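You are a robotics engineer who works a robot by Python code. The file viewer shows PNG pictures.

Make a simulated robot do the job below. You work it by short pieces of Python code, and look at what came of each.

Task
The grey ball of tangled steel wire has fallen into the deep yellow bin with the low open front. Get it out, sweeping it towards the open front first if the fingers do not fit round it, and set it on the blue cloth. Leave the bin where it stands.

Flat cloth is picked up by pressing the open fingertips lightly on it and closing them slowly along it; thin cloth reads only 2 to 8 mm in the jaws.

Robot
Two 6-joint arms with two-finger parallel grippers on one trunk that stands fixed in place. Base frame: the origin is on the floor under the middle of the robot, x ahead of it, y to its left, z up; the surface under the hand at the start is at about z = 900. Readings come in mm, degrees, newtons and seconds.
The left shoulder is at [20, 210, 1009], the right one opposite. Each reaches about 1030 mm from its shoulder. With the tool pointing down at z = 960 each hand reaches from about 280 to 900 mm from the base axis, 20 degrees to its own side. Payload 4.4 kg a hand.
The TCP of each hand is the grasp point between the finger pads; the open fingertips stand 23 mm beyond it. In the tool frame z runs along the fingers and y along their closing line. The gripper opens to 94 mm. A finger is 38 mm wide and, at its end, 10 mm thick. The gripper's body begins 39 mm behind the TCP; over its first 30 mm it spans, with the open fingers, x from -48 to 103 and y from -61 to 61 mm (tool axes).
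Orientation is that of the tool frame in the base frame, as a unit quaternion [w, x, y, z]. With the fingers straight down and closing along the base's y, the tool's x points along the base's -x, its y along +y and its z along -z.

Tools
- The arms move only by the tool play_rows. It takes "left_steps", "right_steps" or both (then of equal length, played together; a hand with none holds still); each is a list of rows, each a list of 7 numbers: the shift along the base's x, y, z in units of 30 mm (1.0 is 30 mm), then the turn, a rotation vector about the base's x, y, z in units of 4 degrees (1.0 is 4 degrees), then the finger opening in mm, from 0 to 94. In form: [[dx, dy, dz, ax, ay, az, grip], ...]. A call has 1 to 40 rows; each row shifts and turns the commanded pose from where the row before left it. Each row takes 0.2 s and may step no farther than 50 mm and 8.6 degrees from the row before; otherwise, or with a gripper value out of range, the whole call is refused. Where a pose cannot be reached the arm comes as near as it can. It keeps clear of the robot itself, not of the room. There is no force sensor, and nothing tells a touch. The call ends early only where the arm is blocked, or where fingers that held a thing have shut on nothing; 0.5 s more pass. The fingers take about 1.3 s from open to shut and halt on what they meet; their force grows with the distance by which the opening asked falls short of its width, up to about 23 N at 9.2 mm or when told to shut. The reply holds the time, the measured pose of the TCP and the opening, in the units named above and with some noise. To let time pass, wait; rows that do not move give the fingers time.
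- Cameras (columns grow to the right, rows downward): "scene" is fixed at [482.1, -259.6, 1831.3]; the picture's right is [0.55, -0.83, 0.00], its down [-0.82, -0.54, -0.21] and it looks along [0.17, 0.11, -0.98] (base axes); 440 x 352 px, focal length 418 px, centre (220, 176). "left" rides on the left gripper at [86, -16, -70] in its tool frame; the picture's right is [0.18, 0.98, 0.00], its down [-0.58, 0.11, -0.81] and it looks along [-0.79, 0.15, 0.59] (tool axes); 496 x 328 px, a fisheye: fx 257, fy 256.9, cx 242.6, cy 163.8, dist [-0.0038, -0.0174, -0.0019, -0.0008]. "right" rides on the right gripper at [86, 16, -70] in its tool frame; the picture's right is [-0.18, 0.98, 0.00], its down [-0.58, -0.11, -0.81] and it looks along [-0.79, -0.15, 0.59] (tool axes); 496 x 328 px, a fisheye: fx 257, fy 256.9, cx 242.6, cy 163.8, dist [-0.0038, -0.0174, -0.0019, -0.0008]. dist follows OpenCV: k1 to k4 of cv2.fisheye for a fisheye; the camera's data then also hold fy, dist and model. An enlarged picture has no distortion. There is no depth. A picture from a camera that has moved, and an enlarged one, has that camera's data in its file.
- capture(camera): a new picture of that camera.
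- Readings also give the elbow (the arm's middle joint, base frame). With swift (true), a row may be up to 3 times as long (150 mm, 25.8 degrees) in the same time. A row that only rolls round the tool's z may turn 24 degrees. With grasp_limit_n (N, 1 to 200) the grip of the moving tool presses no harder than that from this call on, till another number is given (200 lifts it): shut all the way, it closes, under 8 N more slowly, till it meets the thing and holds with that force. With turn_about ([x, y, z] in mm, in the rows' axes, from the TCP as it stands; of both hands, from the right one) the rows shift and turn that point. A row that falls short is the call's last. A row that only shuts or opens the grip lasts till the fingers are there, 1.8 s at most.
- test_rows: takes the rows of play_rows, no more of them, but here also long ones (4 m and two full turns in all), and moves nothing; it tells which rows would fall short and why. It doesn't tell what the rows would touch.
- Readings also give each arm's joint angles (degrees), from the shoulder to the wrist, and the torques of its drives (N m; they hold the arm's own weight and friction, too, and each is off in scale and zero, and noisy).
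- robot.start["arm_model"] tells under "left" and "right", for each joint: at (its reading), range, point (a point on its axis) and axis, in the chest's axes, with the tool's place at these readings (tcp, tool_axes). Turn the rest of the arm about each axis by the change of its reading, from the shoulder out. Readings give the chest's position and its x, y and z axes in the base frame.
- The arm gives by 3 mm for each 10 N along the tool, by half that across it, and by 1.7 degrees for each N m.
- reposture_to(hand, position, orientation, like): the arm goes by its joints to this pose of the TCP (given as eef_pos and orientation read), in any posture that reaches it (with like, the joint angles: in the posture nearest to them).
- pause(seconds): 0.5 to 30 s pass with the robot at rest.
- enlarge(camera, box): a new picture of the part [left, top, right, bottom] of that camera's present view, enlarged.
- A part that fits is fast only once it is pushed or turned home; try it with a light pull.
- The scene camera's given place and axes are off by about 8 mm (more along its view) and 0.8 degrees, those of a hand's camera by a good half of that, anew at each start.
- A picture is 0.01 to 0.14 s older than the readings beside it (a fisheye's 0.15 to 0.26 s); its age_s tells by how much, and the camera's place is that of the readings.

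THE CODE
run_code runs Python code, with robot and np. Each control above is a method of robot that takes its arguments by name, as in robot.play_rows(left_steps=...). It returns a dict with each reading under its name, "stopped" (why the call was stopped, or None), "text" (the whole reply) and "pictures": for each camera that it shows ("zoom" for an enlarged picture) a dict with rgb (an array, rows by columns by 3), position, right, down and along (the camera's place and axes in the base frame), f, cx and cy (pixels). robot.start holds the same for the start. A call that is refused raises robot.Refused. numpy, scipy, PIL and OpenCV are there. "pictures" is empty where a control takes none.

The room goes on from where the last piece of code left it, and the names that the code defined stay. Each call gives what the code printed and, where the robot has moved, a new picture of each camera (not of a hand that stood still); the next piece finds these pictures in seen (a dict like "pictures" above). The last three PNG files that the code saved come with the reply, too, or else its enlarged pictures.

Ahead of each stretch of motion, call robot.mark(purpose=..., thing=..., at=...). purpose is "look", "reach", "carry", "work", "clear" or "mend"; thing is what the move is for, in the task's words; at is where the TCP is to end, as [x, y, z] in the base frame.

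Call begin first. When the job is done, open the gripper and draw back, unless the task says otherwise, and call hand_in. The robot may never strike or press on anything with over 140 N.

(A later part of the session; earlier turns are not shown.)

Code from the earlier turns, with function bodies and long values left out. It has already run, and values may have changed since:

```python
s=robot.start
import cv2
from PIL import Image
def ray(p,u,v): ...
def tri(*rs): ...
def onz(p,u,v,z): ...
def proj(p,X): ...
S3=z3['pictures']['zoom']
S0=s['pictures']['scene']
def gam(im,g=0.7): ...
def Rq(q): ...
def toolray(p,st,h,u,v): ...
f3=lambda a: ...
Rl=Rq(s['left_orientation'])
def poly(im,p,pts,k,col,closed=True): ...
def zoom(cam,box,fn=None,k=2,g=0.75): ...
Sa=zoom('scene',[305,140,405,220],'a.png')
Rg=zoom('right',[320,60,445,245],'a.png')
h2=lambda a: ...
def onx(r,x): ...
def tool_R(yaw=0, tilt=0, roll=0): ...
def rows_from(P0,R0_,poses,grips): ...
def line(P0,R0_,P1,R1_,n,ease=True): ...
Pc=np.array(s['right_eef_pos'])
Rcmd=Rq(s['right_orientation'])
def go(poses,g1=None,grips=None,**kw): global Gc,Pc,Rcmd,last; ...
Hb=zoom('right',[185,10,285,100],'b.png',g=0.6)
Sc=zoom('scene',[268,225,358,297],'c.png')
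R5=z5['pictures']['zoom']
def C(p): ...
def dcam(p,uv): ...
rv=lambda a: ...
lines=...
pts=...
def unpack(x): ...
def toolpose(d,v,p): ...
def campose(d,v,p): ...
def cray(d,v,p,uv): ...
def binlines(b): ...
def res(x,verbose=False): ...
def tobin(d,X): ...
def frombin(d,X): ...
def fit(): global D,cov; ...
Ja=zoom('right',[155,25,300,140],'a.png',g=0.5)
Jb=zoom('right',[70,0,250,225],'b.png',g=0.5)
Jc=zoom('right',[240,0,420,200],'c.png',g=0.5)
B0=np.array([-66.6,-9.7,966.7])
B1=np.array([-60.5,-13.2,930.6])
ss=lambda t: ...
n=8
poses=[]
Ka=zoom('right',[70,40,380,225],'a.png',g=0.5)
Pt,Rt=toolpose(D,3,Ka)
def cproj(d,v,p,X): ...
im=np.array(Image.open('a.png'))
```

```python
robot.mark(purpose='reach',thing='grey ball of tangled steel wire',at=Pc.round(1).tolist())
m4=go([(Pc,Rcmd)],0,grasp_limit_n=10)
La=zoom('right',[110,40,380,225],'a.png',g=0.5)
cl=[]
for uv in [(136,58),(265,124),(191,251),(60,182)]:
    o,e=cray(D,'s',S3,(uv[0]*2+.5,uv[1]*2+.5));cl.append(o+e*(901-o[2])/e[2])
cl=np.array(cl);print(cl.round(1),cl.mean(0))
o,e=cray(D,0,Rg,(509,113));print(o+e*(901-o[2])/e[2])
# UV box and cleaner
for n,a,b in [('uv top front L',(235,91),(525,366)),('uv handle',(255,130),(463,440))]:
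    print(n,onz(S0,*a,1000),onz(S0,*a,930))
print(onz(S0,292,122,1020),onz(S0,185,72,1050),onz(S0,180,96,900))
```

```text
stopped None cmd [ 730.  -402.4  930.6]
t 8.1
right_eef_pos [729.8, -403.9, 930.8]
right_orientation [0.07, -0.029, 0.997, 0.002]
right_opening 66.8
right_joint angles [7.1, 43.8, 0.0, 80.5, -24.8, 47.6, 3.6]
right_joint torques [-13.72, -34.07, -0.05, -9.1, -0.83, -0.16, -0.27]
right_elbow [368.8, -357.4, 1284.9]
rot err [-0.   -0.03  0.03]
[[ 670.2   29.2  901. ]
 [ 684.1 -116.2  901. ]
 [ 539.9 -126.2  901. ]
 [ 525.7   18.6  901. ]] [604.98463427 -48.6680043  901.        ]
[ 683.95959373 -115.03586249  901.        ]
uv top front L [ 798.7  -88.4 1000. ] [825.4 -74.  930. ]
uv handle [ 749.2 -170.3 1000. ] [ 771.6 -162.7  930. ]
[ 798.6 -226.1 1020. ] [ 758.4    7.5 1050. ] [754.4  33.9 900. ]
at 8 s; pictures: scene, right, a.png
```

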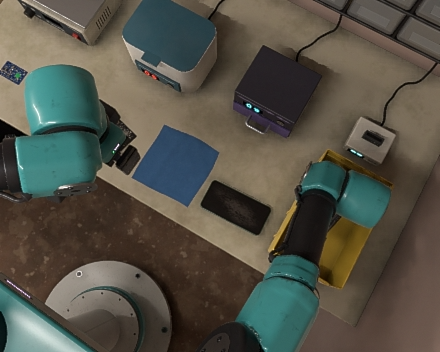

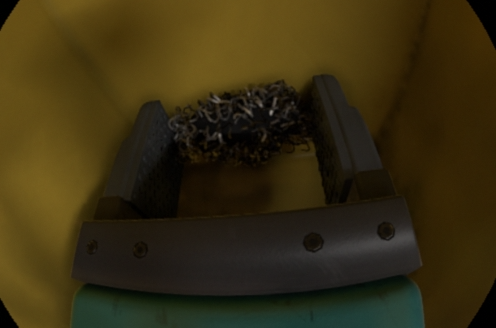

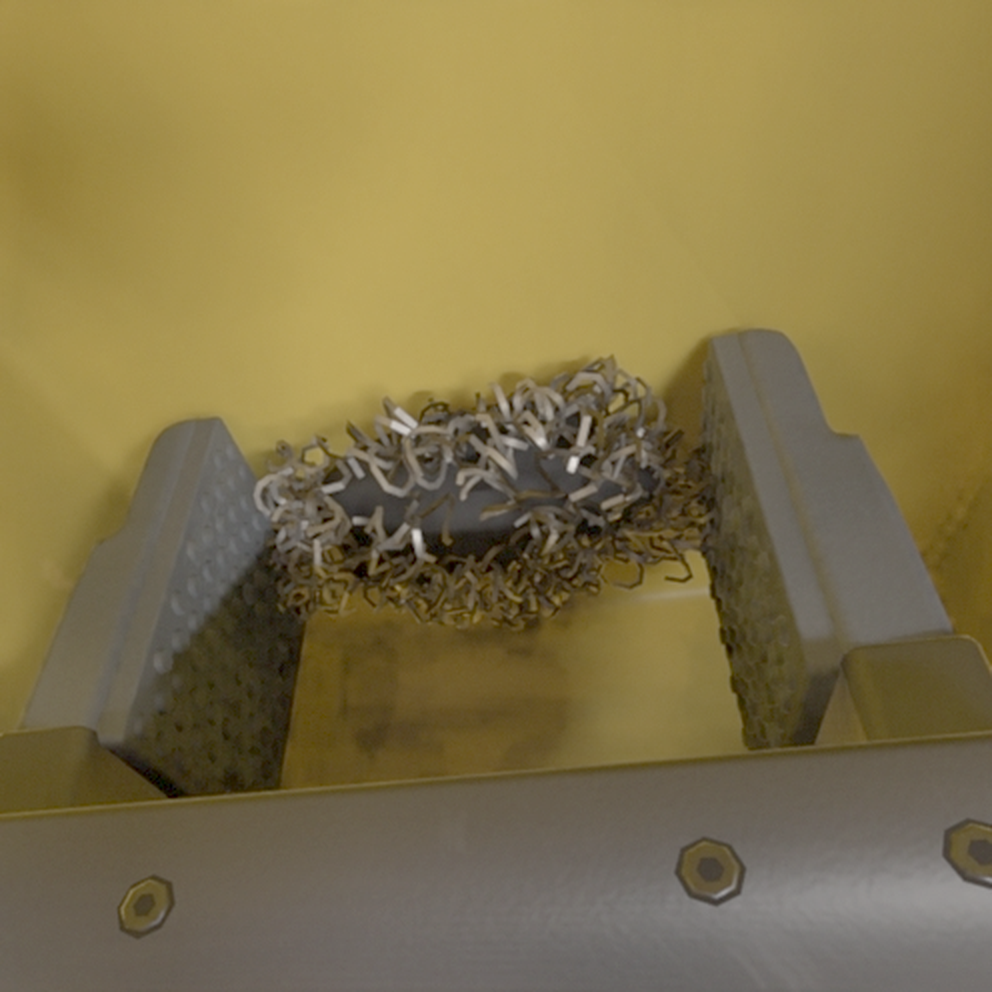

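```python
from scipy.interpolate import BSpline
P3=np.array([601,-49,955.])
cp=np.array([Pc,(722,-398,975),(700,-396,1085),(670,-365,1105),(630,-220,1100),(603,-60,1050),(601,-49,990),P3])
k=3;kn=np.r_[[0]*k,np.linspace(0,1,len(cp)-k+1),[1]*k];sp=BSpline(kn,cp,k)(np.linspace(0,1,600))
sl=np.r_[0,np.cumsum(np.linalg.norm(np.diff(sp,axis=0),axis=1))];n=24
path=[np.array([np.interp(ss(i/n)*sl[-1],sl,sp[:,j]) for j in range(3)]) for i in range(1,n+1)]
print(sl[-1],max(np.linalg.norm(np.diff([Pc]+path,axis=0),axis=1)))
hp=np.array([(x,y,z) for x in(-20,20) for y in(-48,0,48) for z in(27,0,-39)]+[(x,y,z) for x in(-30,30) for y in(-48,48) for z in(-39,-70,-110)]+[(x,y,z) for x in(-50,103) for y in(-22,32) for z in(-39,-55,-70,-85,-110)]+[(0,115,-130),(0,70,-130)],float)
def clear(P):
    m=1e9
    for h in hp:
        u,v,z=tobin(D,P+Rcmd@h);dz=max(0,z-1024)
        for lo,hi in [((-235,70),(0,75)),((-235,-75),(0,-70)),((-10,-75),(0,75)),((-235,-75),(-230,75))]:
            m=min(m,np.linalg.norm([max(lo[0]-u,0,u-hi[0]),max(lo[1]-v,0,v-hi[1]),dz]))
    return m
for P in path: print(P.round(0),round(clear(P),1))
PL0=np.array(s['left_eef_pos']);PL1=np.array([510,250,1195.])
lp=line(PL0,Rl,PL1,Rl,11);lp+=[lp[-1]]*(n-11)
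lrows=rows_from(PL0,Rl,lp,[94]*n)
poses=[(P,Rcmd) for P in path]
print(robot.test_rows(left_steps=lrows,right_steps=rows_from(Pc,Rcmd,poses,[0]*n))['text'])
```

```text
588.2718075794039 36.67575849391809
[ 729. -402.  934.] 6.9
[ 728. -401.  942.] 8.4
[ 725. -400.  955.] 10.8
[ 722. -399.  973.] 12.5
[ 717. -398.  995.] 14.2
[ 712. -396. 1020.] 16.2
[ 704. -393. 1048.] 19.4
[ 694. -387. 1077.] 29.8
[ 678. -367. 1097.] 43.7
[ 664. -335. 1102.] 49.5
[ 653. -300. 1102.] 51.3
[ 643. -265. 1099.] 46.0
[ 635. -230. 1095.] 58.5
[ 627. -195. 1088.] 84.2
[ 621. -161. 1079.] 113.5
[ 615. -130. 1069.] 142.9
[ 610. -102. 1055.] 170.6
[ 606.  -78. 1039.] 194.2
[ 603.  -62. 1019.] 210.5
[602. -54. 998.] 219.1
[601. -50. 980.] 222.6
[601. -49. 967.] 223.6
[601. -49. 958.] 223.9
[601. -49. 955.] 223.9
every row is in reach
at 8 s; pictures: scene
```

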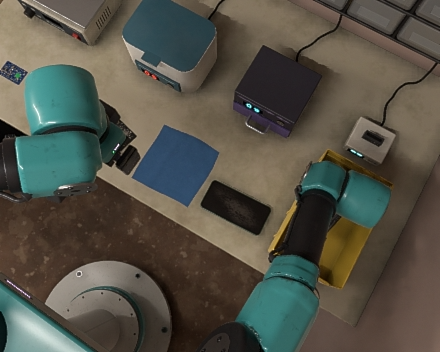

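```python
robot.mark(purpose='carry',thing='grey ball of tangled steel wire',at=P3.tolist())
m5=go(poses,0,left_steps=lrows)
print(m5['left_eef_pos'])
Ma=zoom('right',[110,40,380,225],'a.png',g=0.6)
```

```text
stopped None cmd [601. -49. 955.]
t 13.2
right_eef_pos [602.5, -49.8, 956.6]
right_orientation [0.07, -0.029, 0.997, 0.002]
right_opening 66.8
right_joint angles [-24.4, 39.1, 0.0, 110.4, -36.5, 36.9, 50.2]
right_joint torques [-11.16, -26.26, -0.16, -8.42, -0.52, -0.07, -0.28]
right_elbow [317.4, -197.7, 1373.1]
rot err [-0.   -0.03  0.03]
[512.0, 250.3, 1193.9]
at 13 s; pictures: scene, right, left, a.png
```

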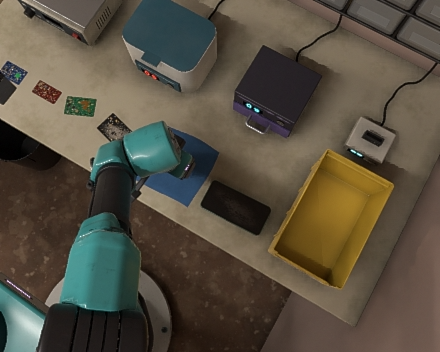

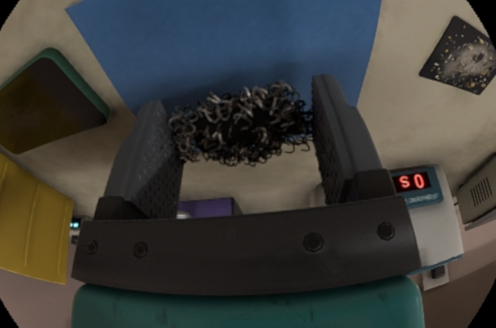

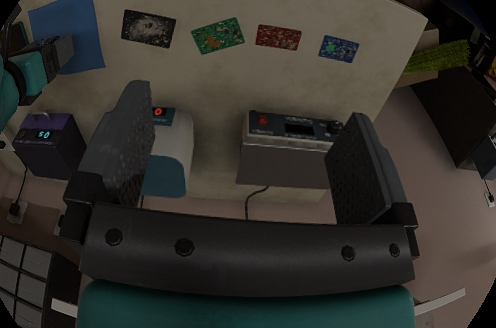

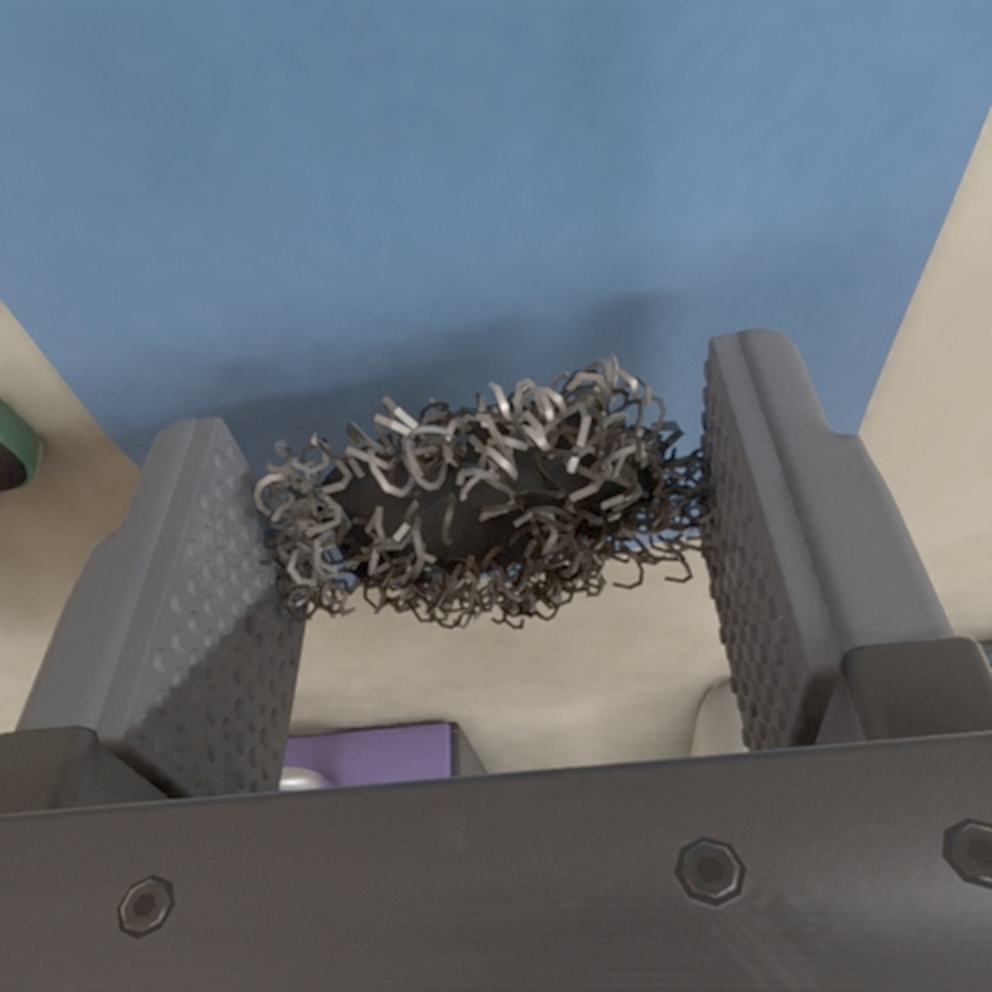

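```python
Mb=zoom('right',[40,0,140,70],'a.png',g=0.7)
N0=seen['right']
def fray(d,v,p,u,w):
    o,e=ray(p,u,w);c=C(p).T@e;o2,R=campose(d,v,p);return o2,R@c
print(tri(fray(D,4,N0,65.5,9),cray(D,'s',S3,(382.5,502.5))))
print(toolpose(D,4,N0)[0])
```

```text
(array([ 540.1, -126. ,  900. ]), [0.1, 0.1])
[602.73424098 -48.49277032 956.00011745]
at 13 s; pictures: a.png
```

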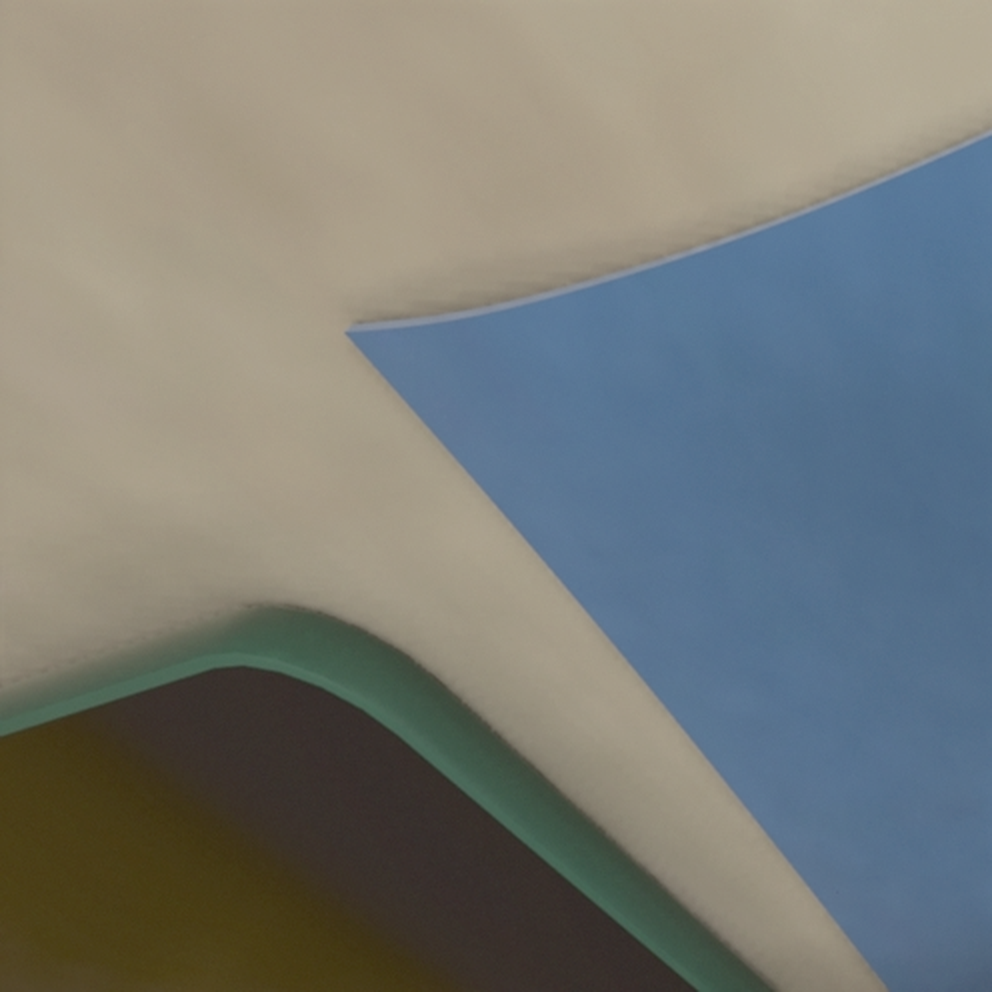

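```python
P4=np.array([601,-49,927.8])
robot.mark(purpose='carry',thing='grey ball of tangled steel wire',at=P4.tolist())
m6=go(line(Pc,Rcmd,P4,Rcmd,4),0)
if m6['stopped'] is None:
    P5=np.array([520,-110,1090.])
    robot.mark(purpose='clear',thing='grey ball of tangled steel wire',at=P5.tolist())
    m7=go([(Pc,Rcmd)],88)
    if m7['right_opening']>82:
        c=[Pc.copy(),np.array([596,-49,1010.]),np.array([575,-65,1065.]),P5]
        bz=lambda t:(1-t)**3*c[0]+3*t*(1-t)**2*c[1]+3*t*t*(1-t)*c[2]+t**3*c[3]
        m8=go([(bz(ss(i/9)),Rcmd) for i in range(1,10)])
```

```text
stopped None cmd [601.  -49.  927.8]
t 14.5
right_eef_pos [601.2, -49.5, 929.0]
right_orientation [0.071, -0.03, 0.997, 0.003]
right_opening 66.8
right_joint angles [-23.3, 41.0, 0.0, 112.0, -40.0, 33.8, 53.3]
right_joint torques [-11.01, -26.8, 0.09, -8.28, -0.56, -0.14, -0.26]
right_elbow [330.3, -196.8, 1361.4]
rot err [ 0.11 -0.14  0.15]
stopped None cmd [601.  -49.  927.8]
t 15.2
right_eef_pos [601.4, -49.4, 928.9]
right_orientation [0.071, -0.03, 0.997, 0.003]
right_opening 87.9
right_joint angles [-23.3, 41.0, 0.0, 111.9, -40.0, 33.8, 53.2]
right_joint torques [-11.11, -26.99, -0.07, -8.11, -0.58, -0.09, -0.22]
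right_elbow [330.3, -196.8, 1361.4]
rot err [ 0.11 -0.14  0.15]
stopped None cmd [ 520. -110. 1090.]
t 17.3
right_eef_pos [519.7, -108.9, 1090.5]
right_orientation [0.071, -0.03, 0.997, 0.004]
right_opening 87.9
right_joint angles [-27.9, 19.7, 0.0, 117.0, -28.3, 48.7, 42.8]
right_joint torques [-8.67, -16.03, -0.02, -9.79, -0.77, -0.08, -0.22]
right_elbow [193.9, -270.3, 1440.8]
rot err [ 0.22 -0.14  0.16]
at 17 s; pictures: scene, right
```

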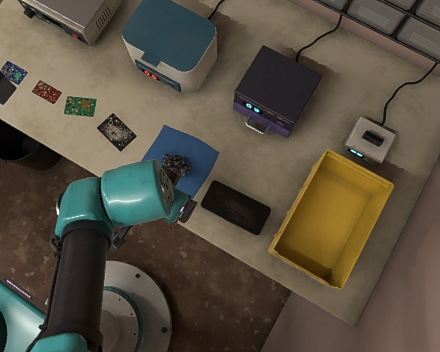

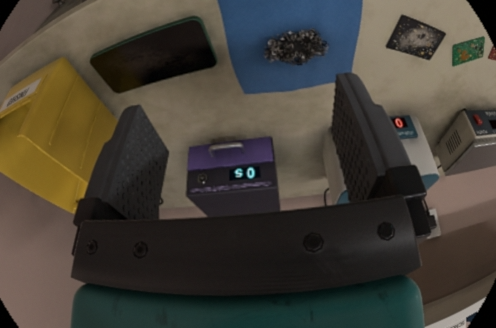

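```python
E1=zoom('scene',[305,140,405,220]);E2=zoom('scene',[110,100,290,250]);E3=zoom('scene',[268,225,358,297])
Image.fromarray(np.vstack([np.hstack([Sa['rgb'],E1['rgb']]),np.hstack([Sc['rgb'],E3['rgb']]),np.hstack([S3['rgb'],E2['rgb']])])).save('a.png')
def ym(p): a=p['rgb'].astype(float);return ((a[...,0]-a[...,2])/(a[...,0]+1)>.55).astype(np.float32)
for nme,A,B,slc in [('back right',Sa,E1,np.s_[150:260,330:430]),('back left',Sa,E1,np.s_[10:110,50:150]),('front right',Sc,E3,np.s_[260:350,320:420])]:
    a,b=ym(A)[slc],ym(B)[slc];print(nme,'differing px',int((a!=b).sum()),'of',int(a.sum()))
```

```text
back right differing px 19 of 4518
back left differing px 42 of 4932
front right differing px 15 of 2908
at 17 s; pictures: a.png
```

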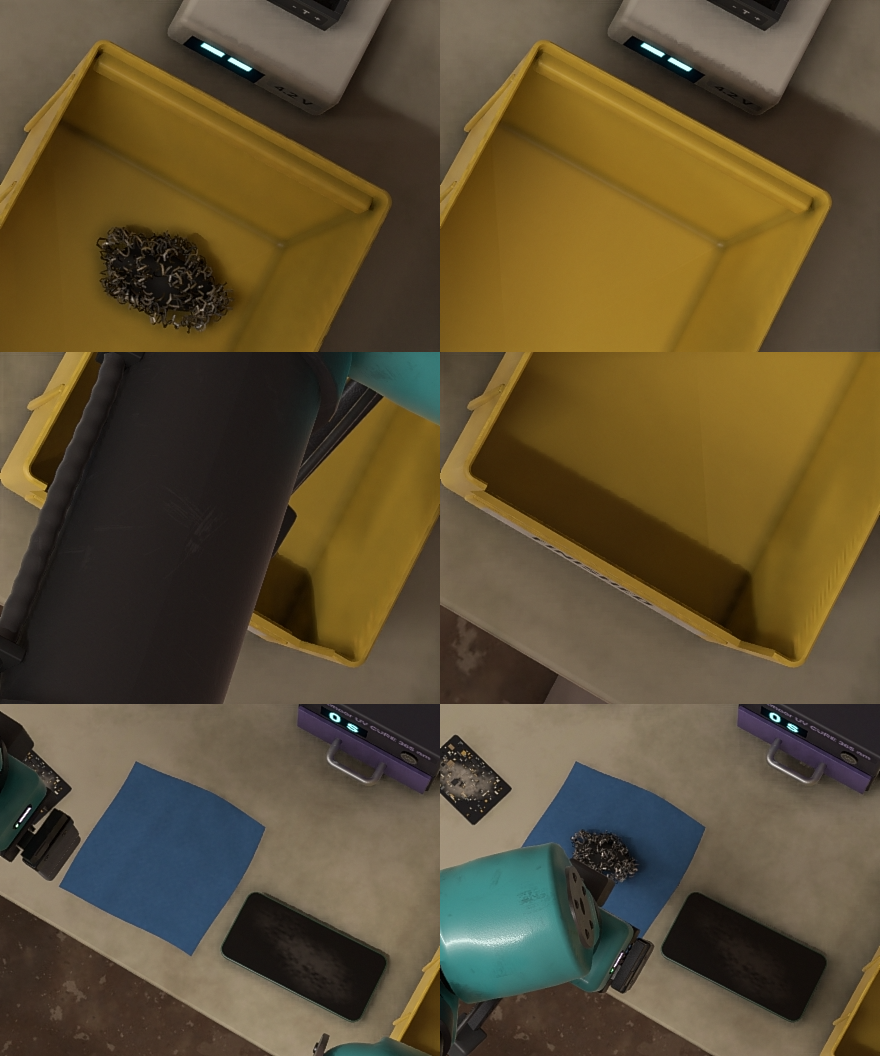

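Request:
hand_in()

```text
Handed in.
```

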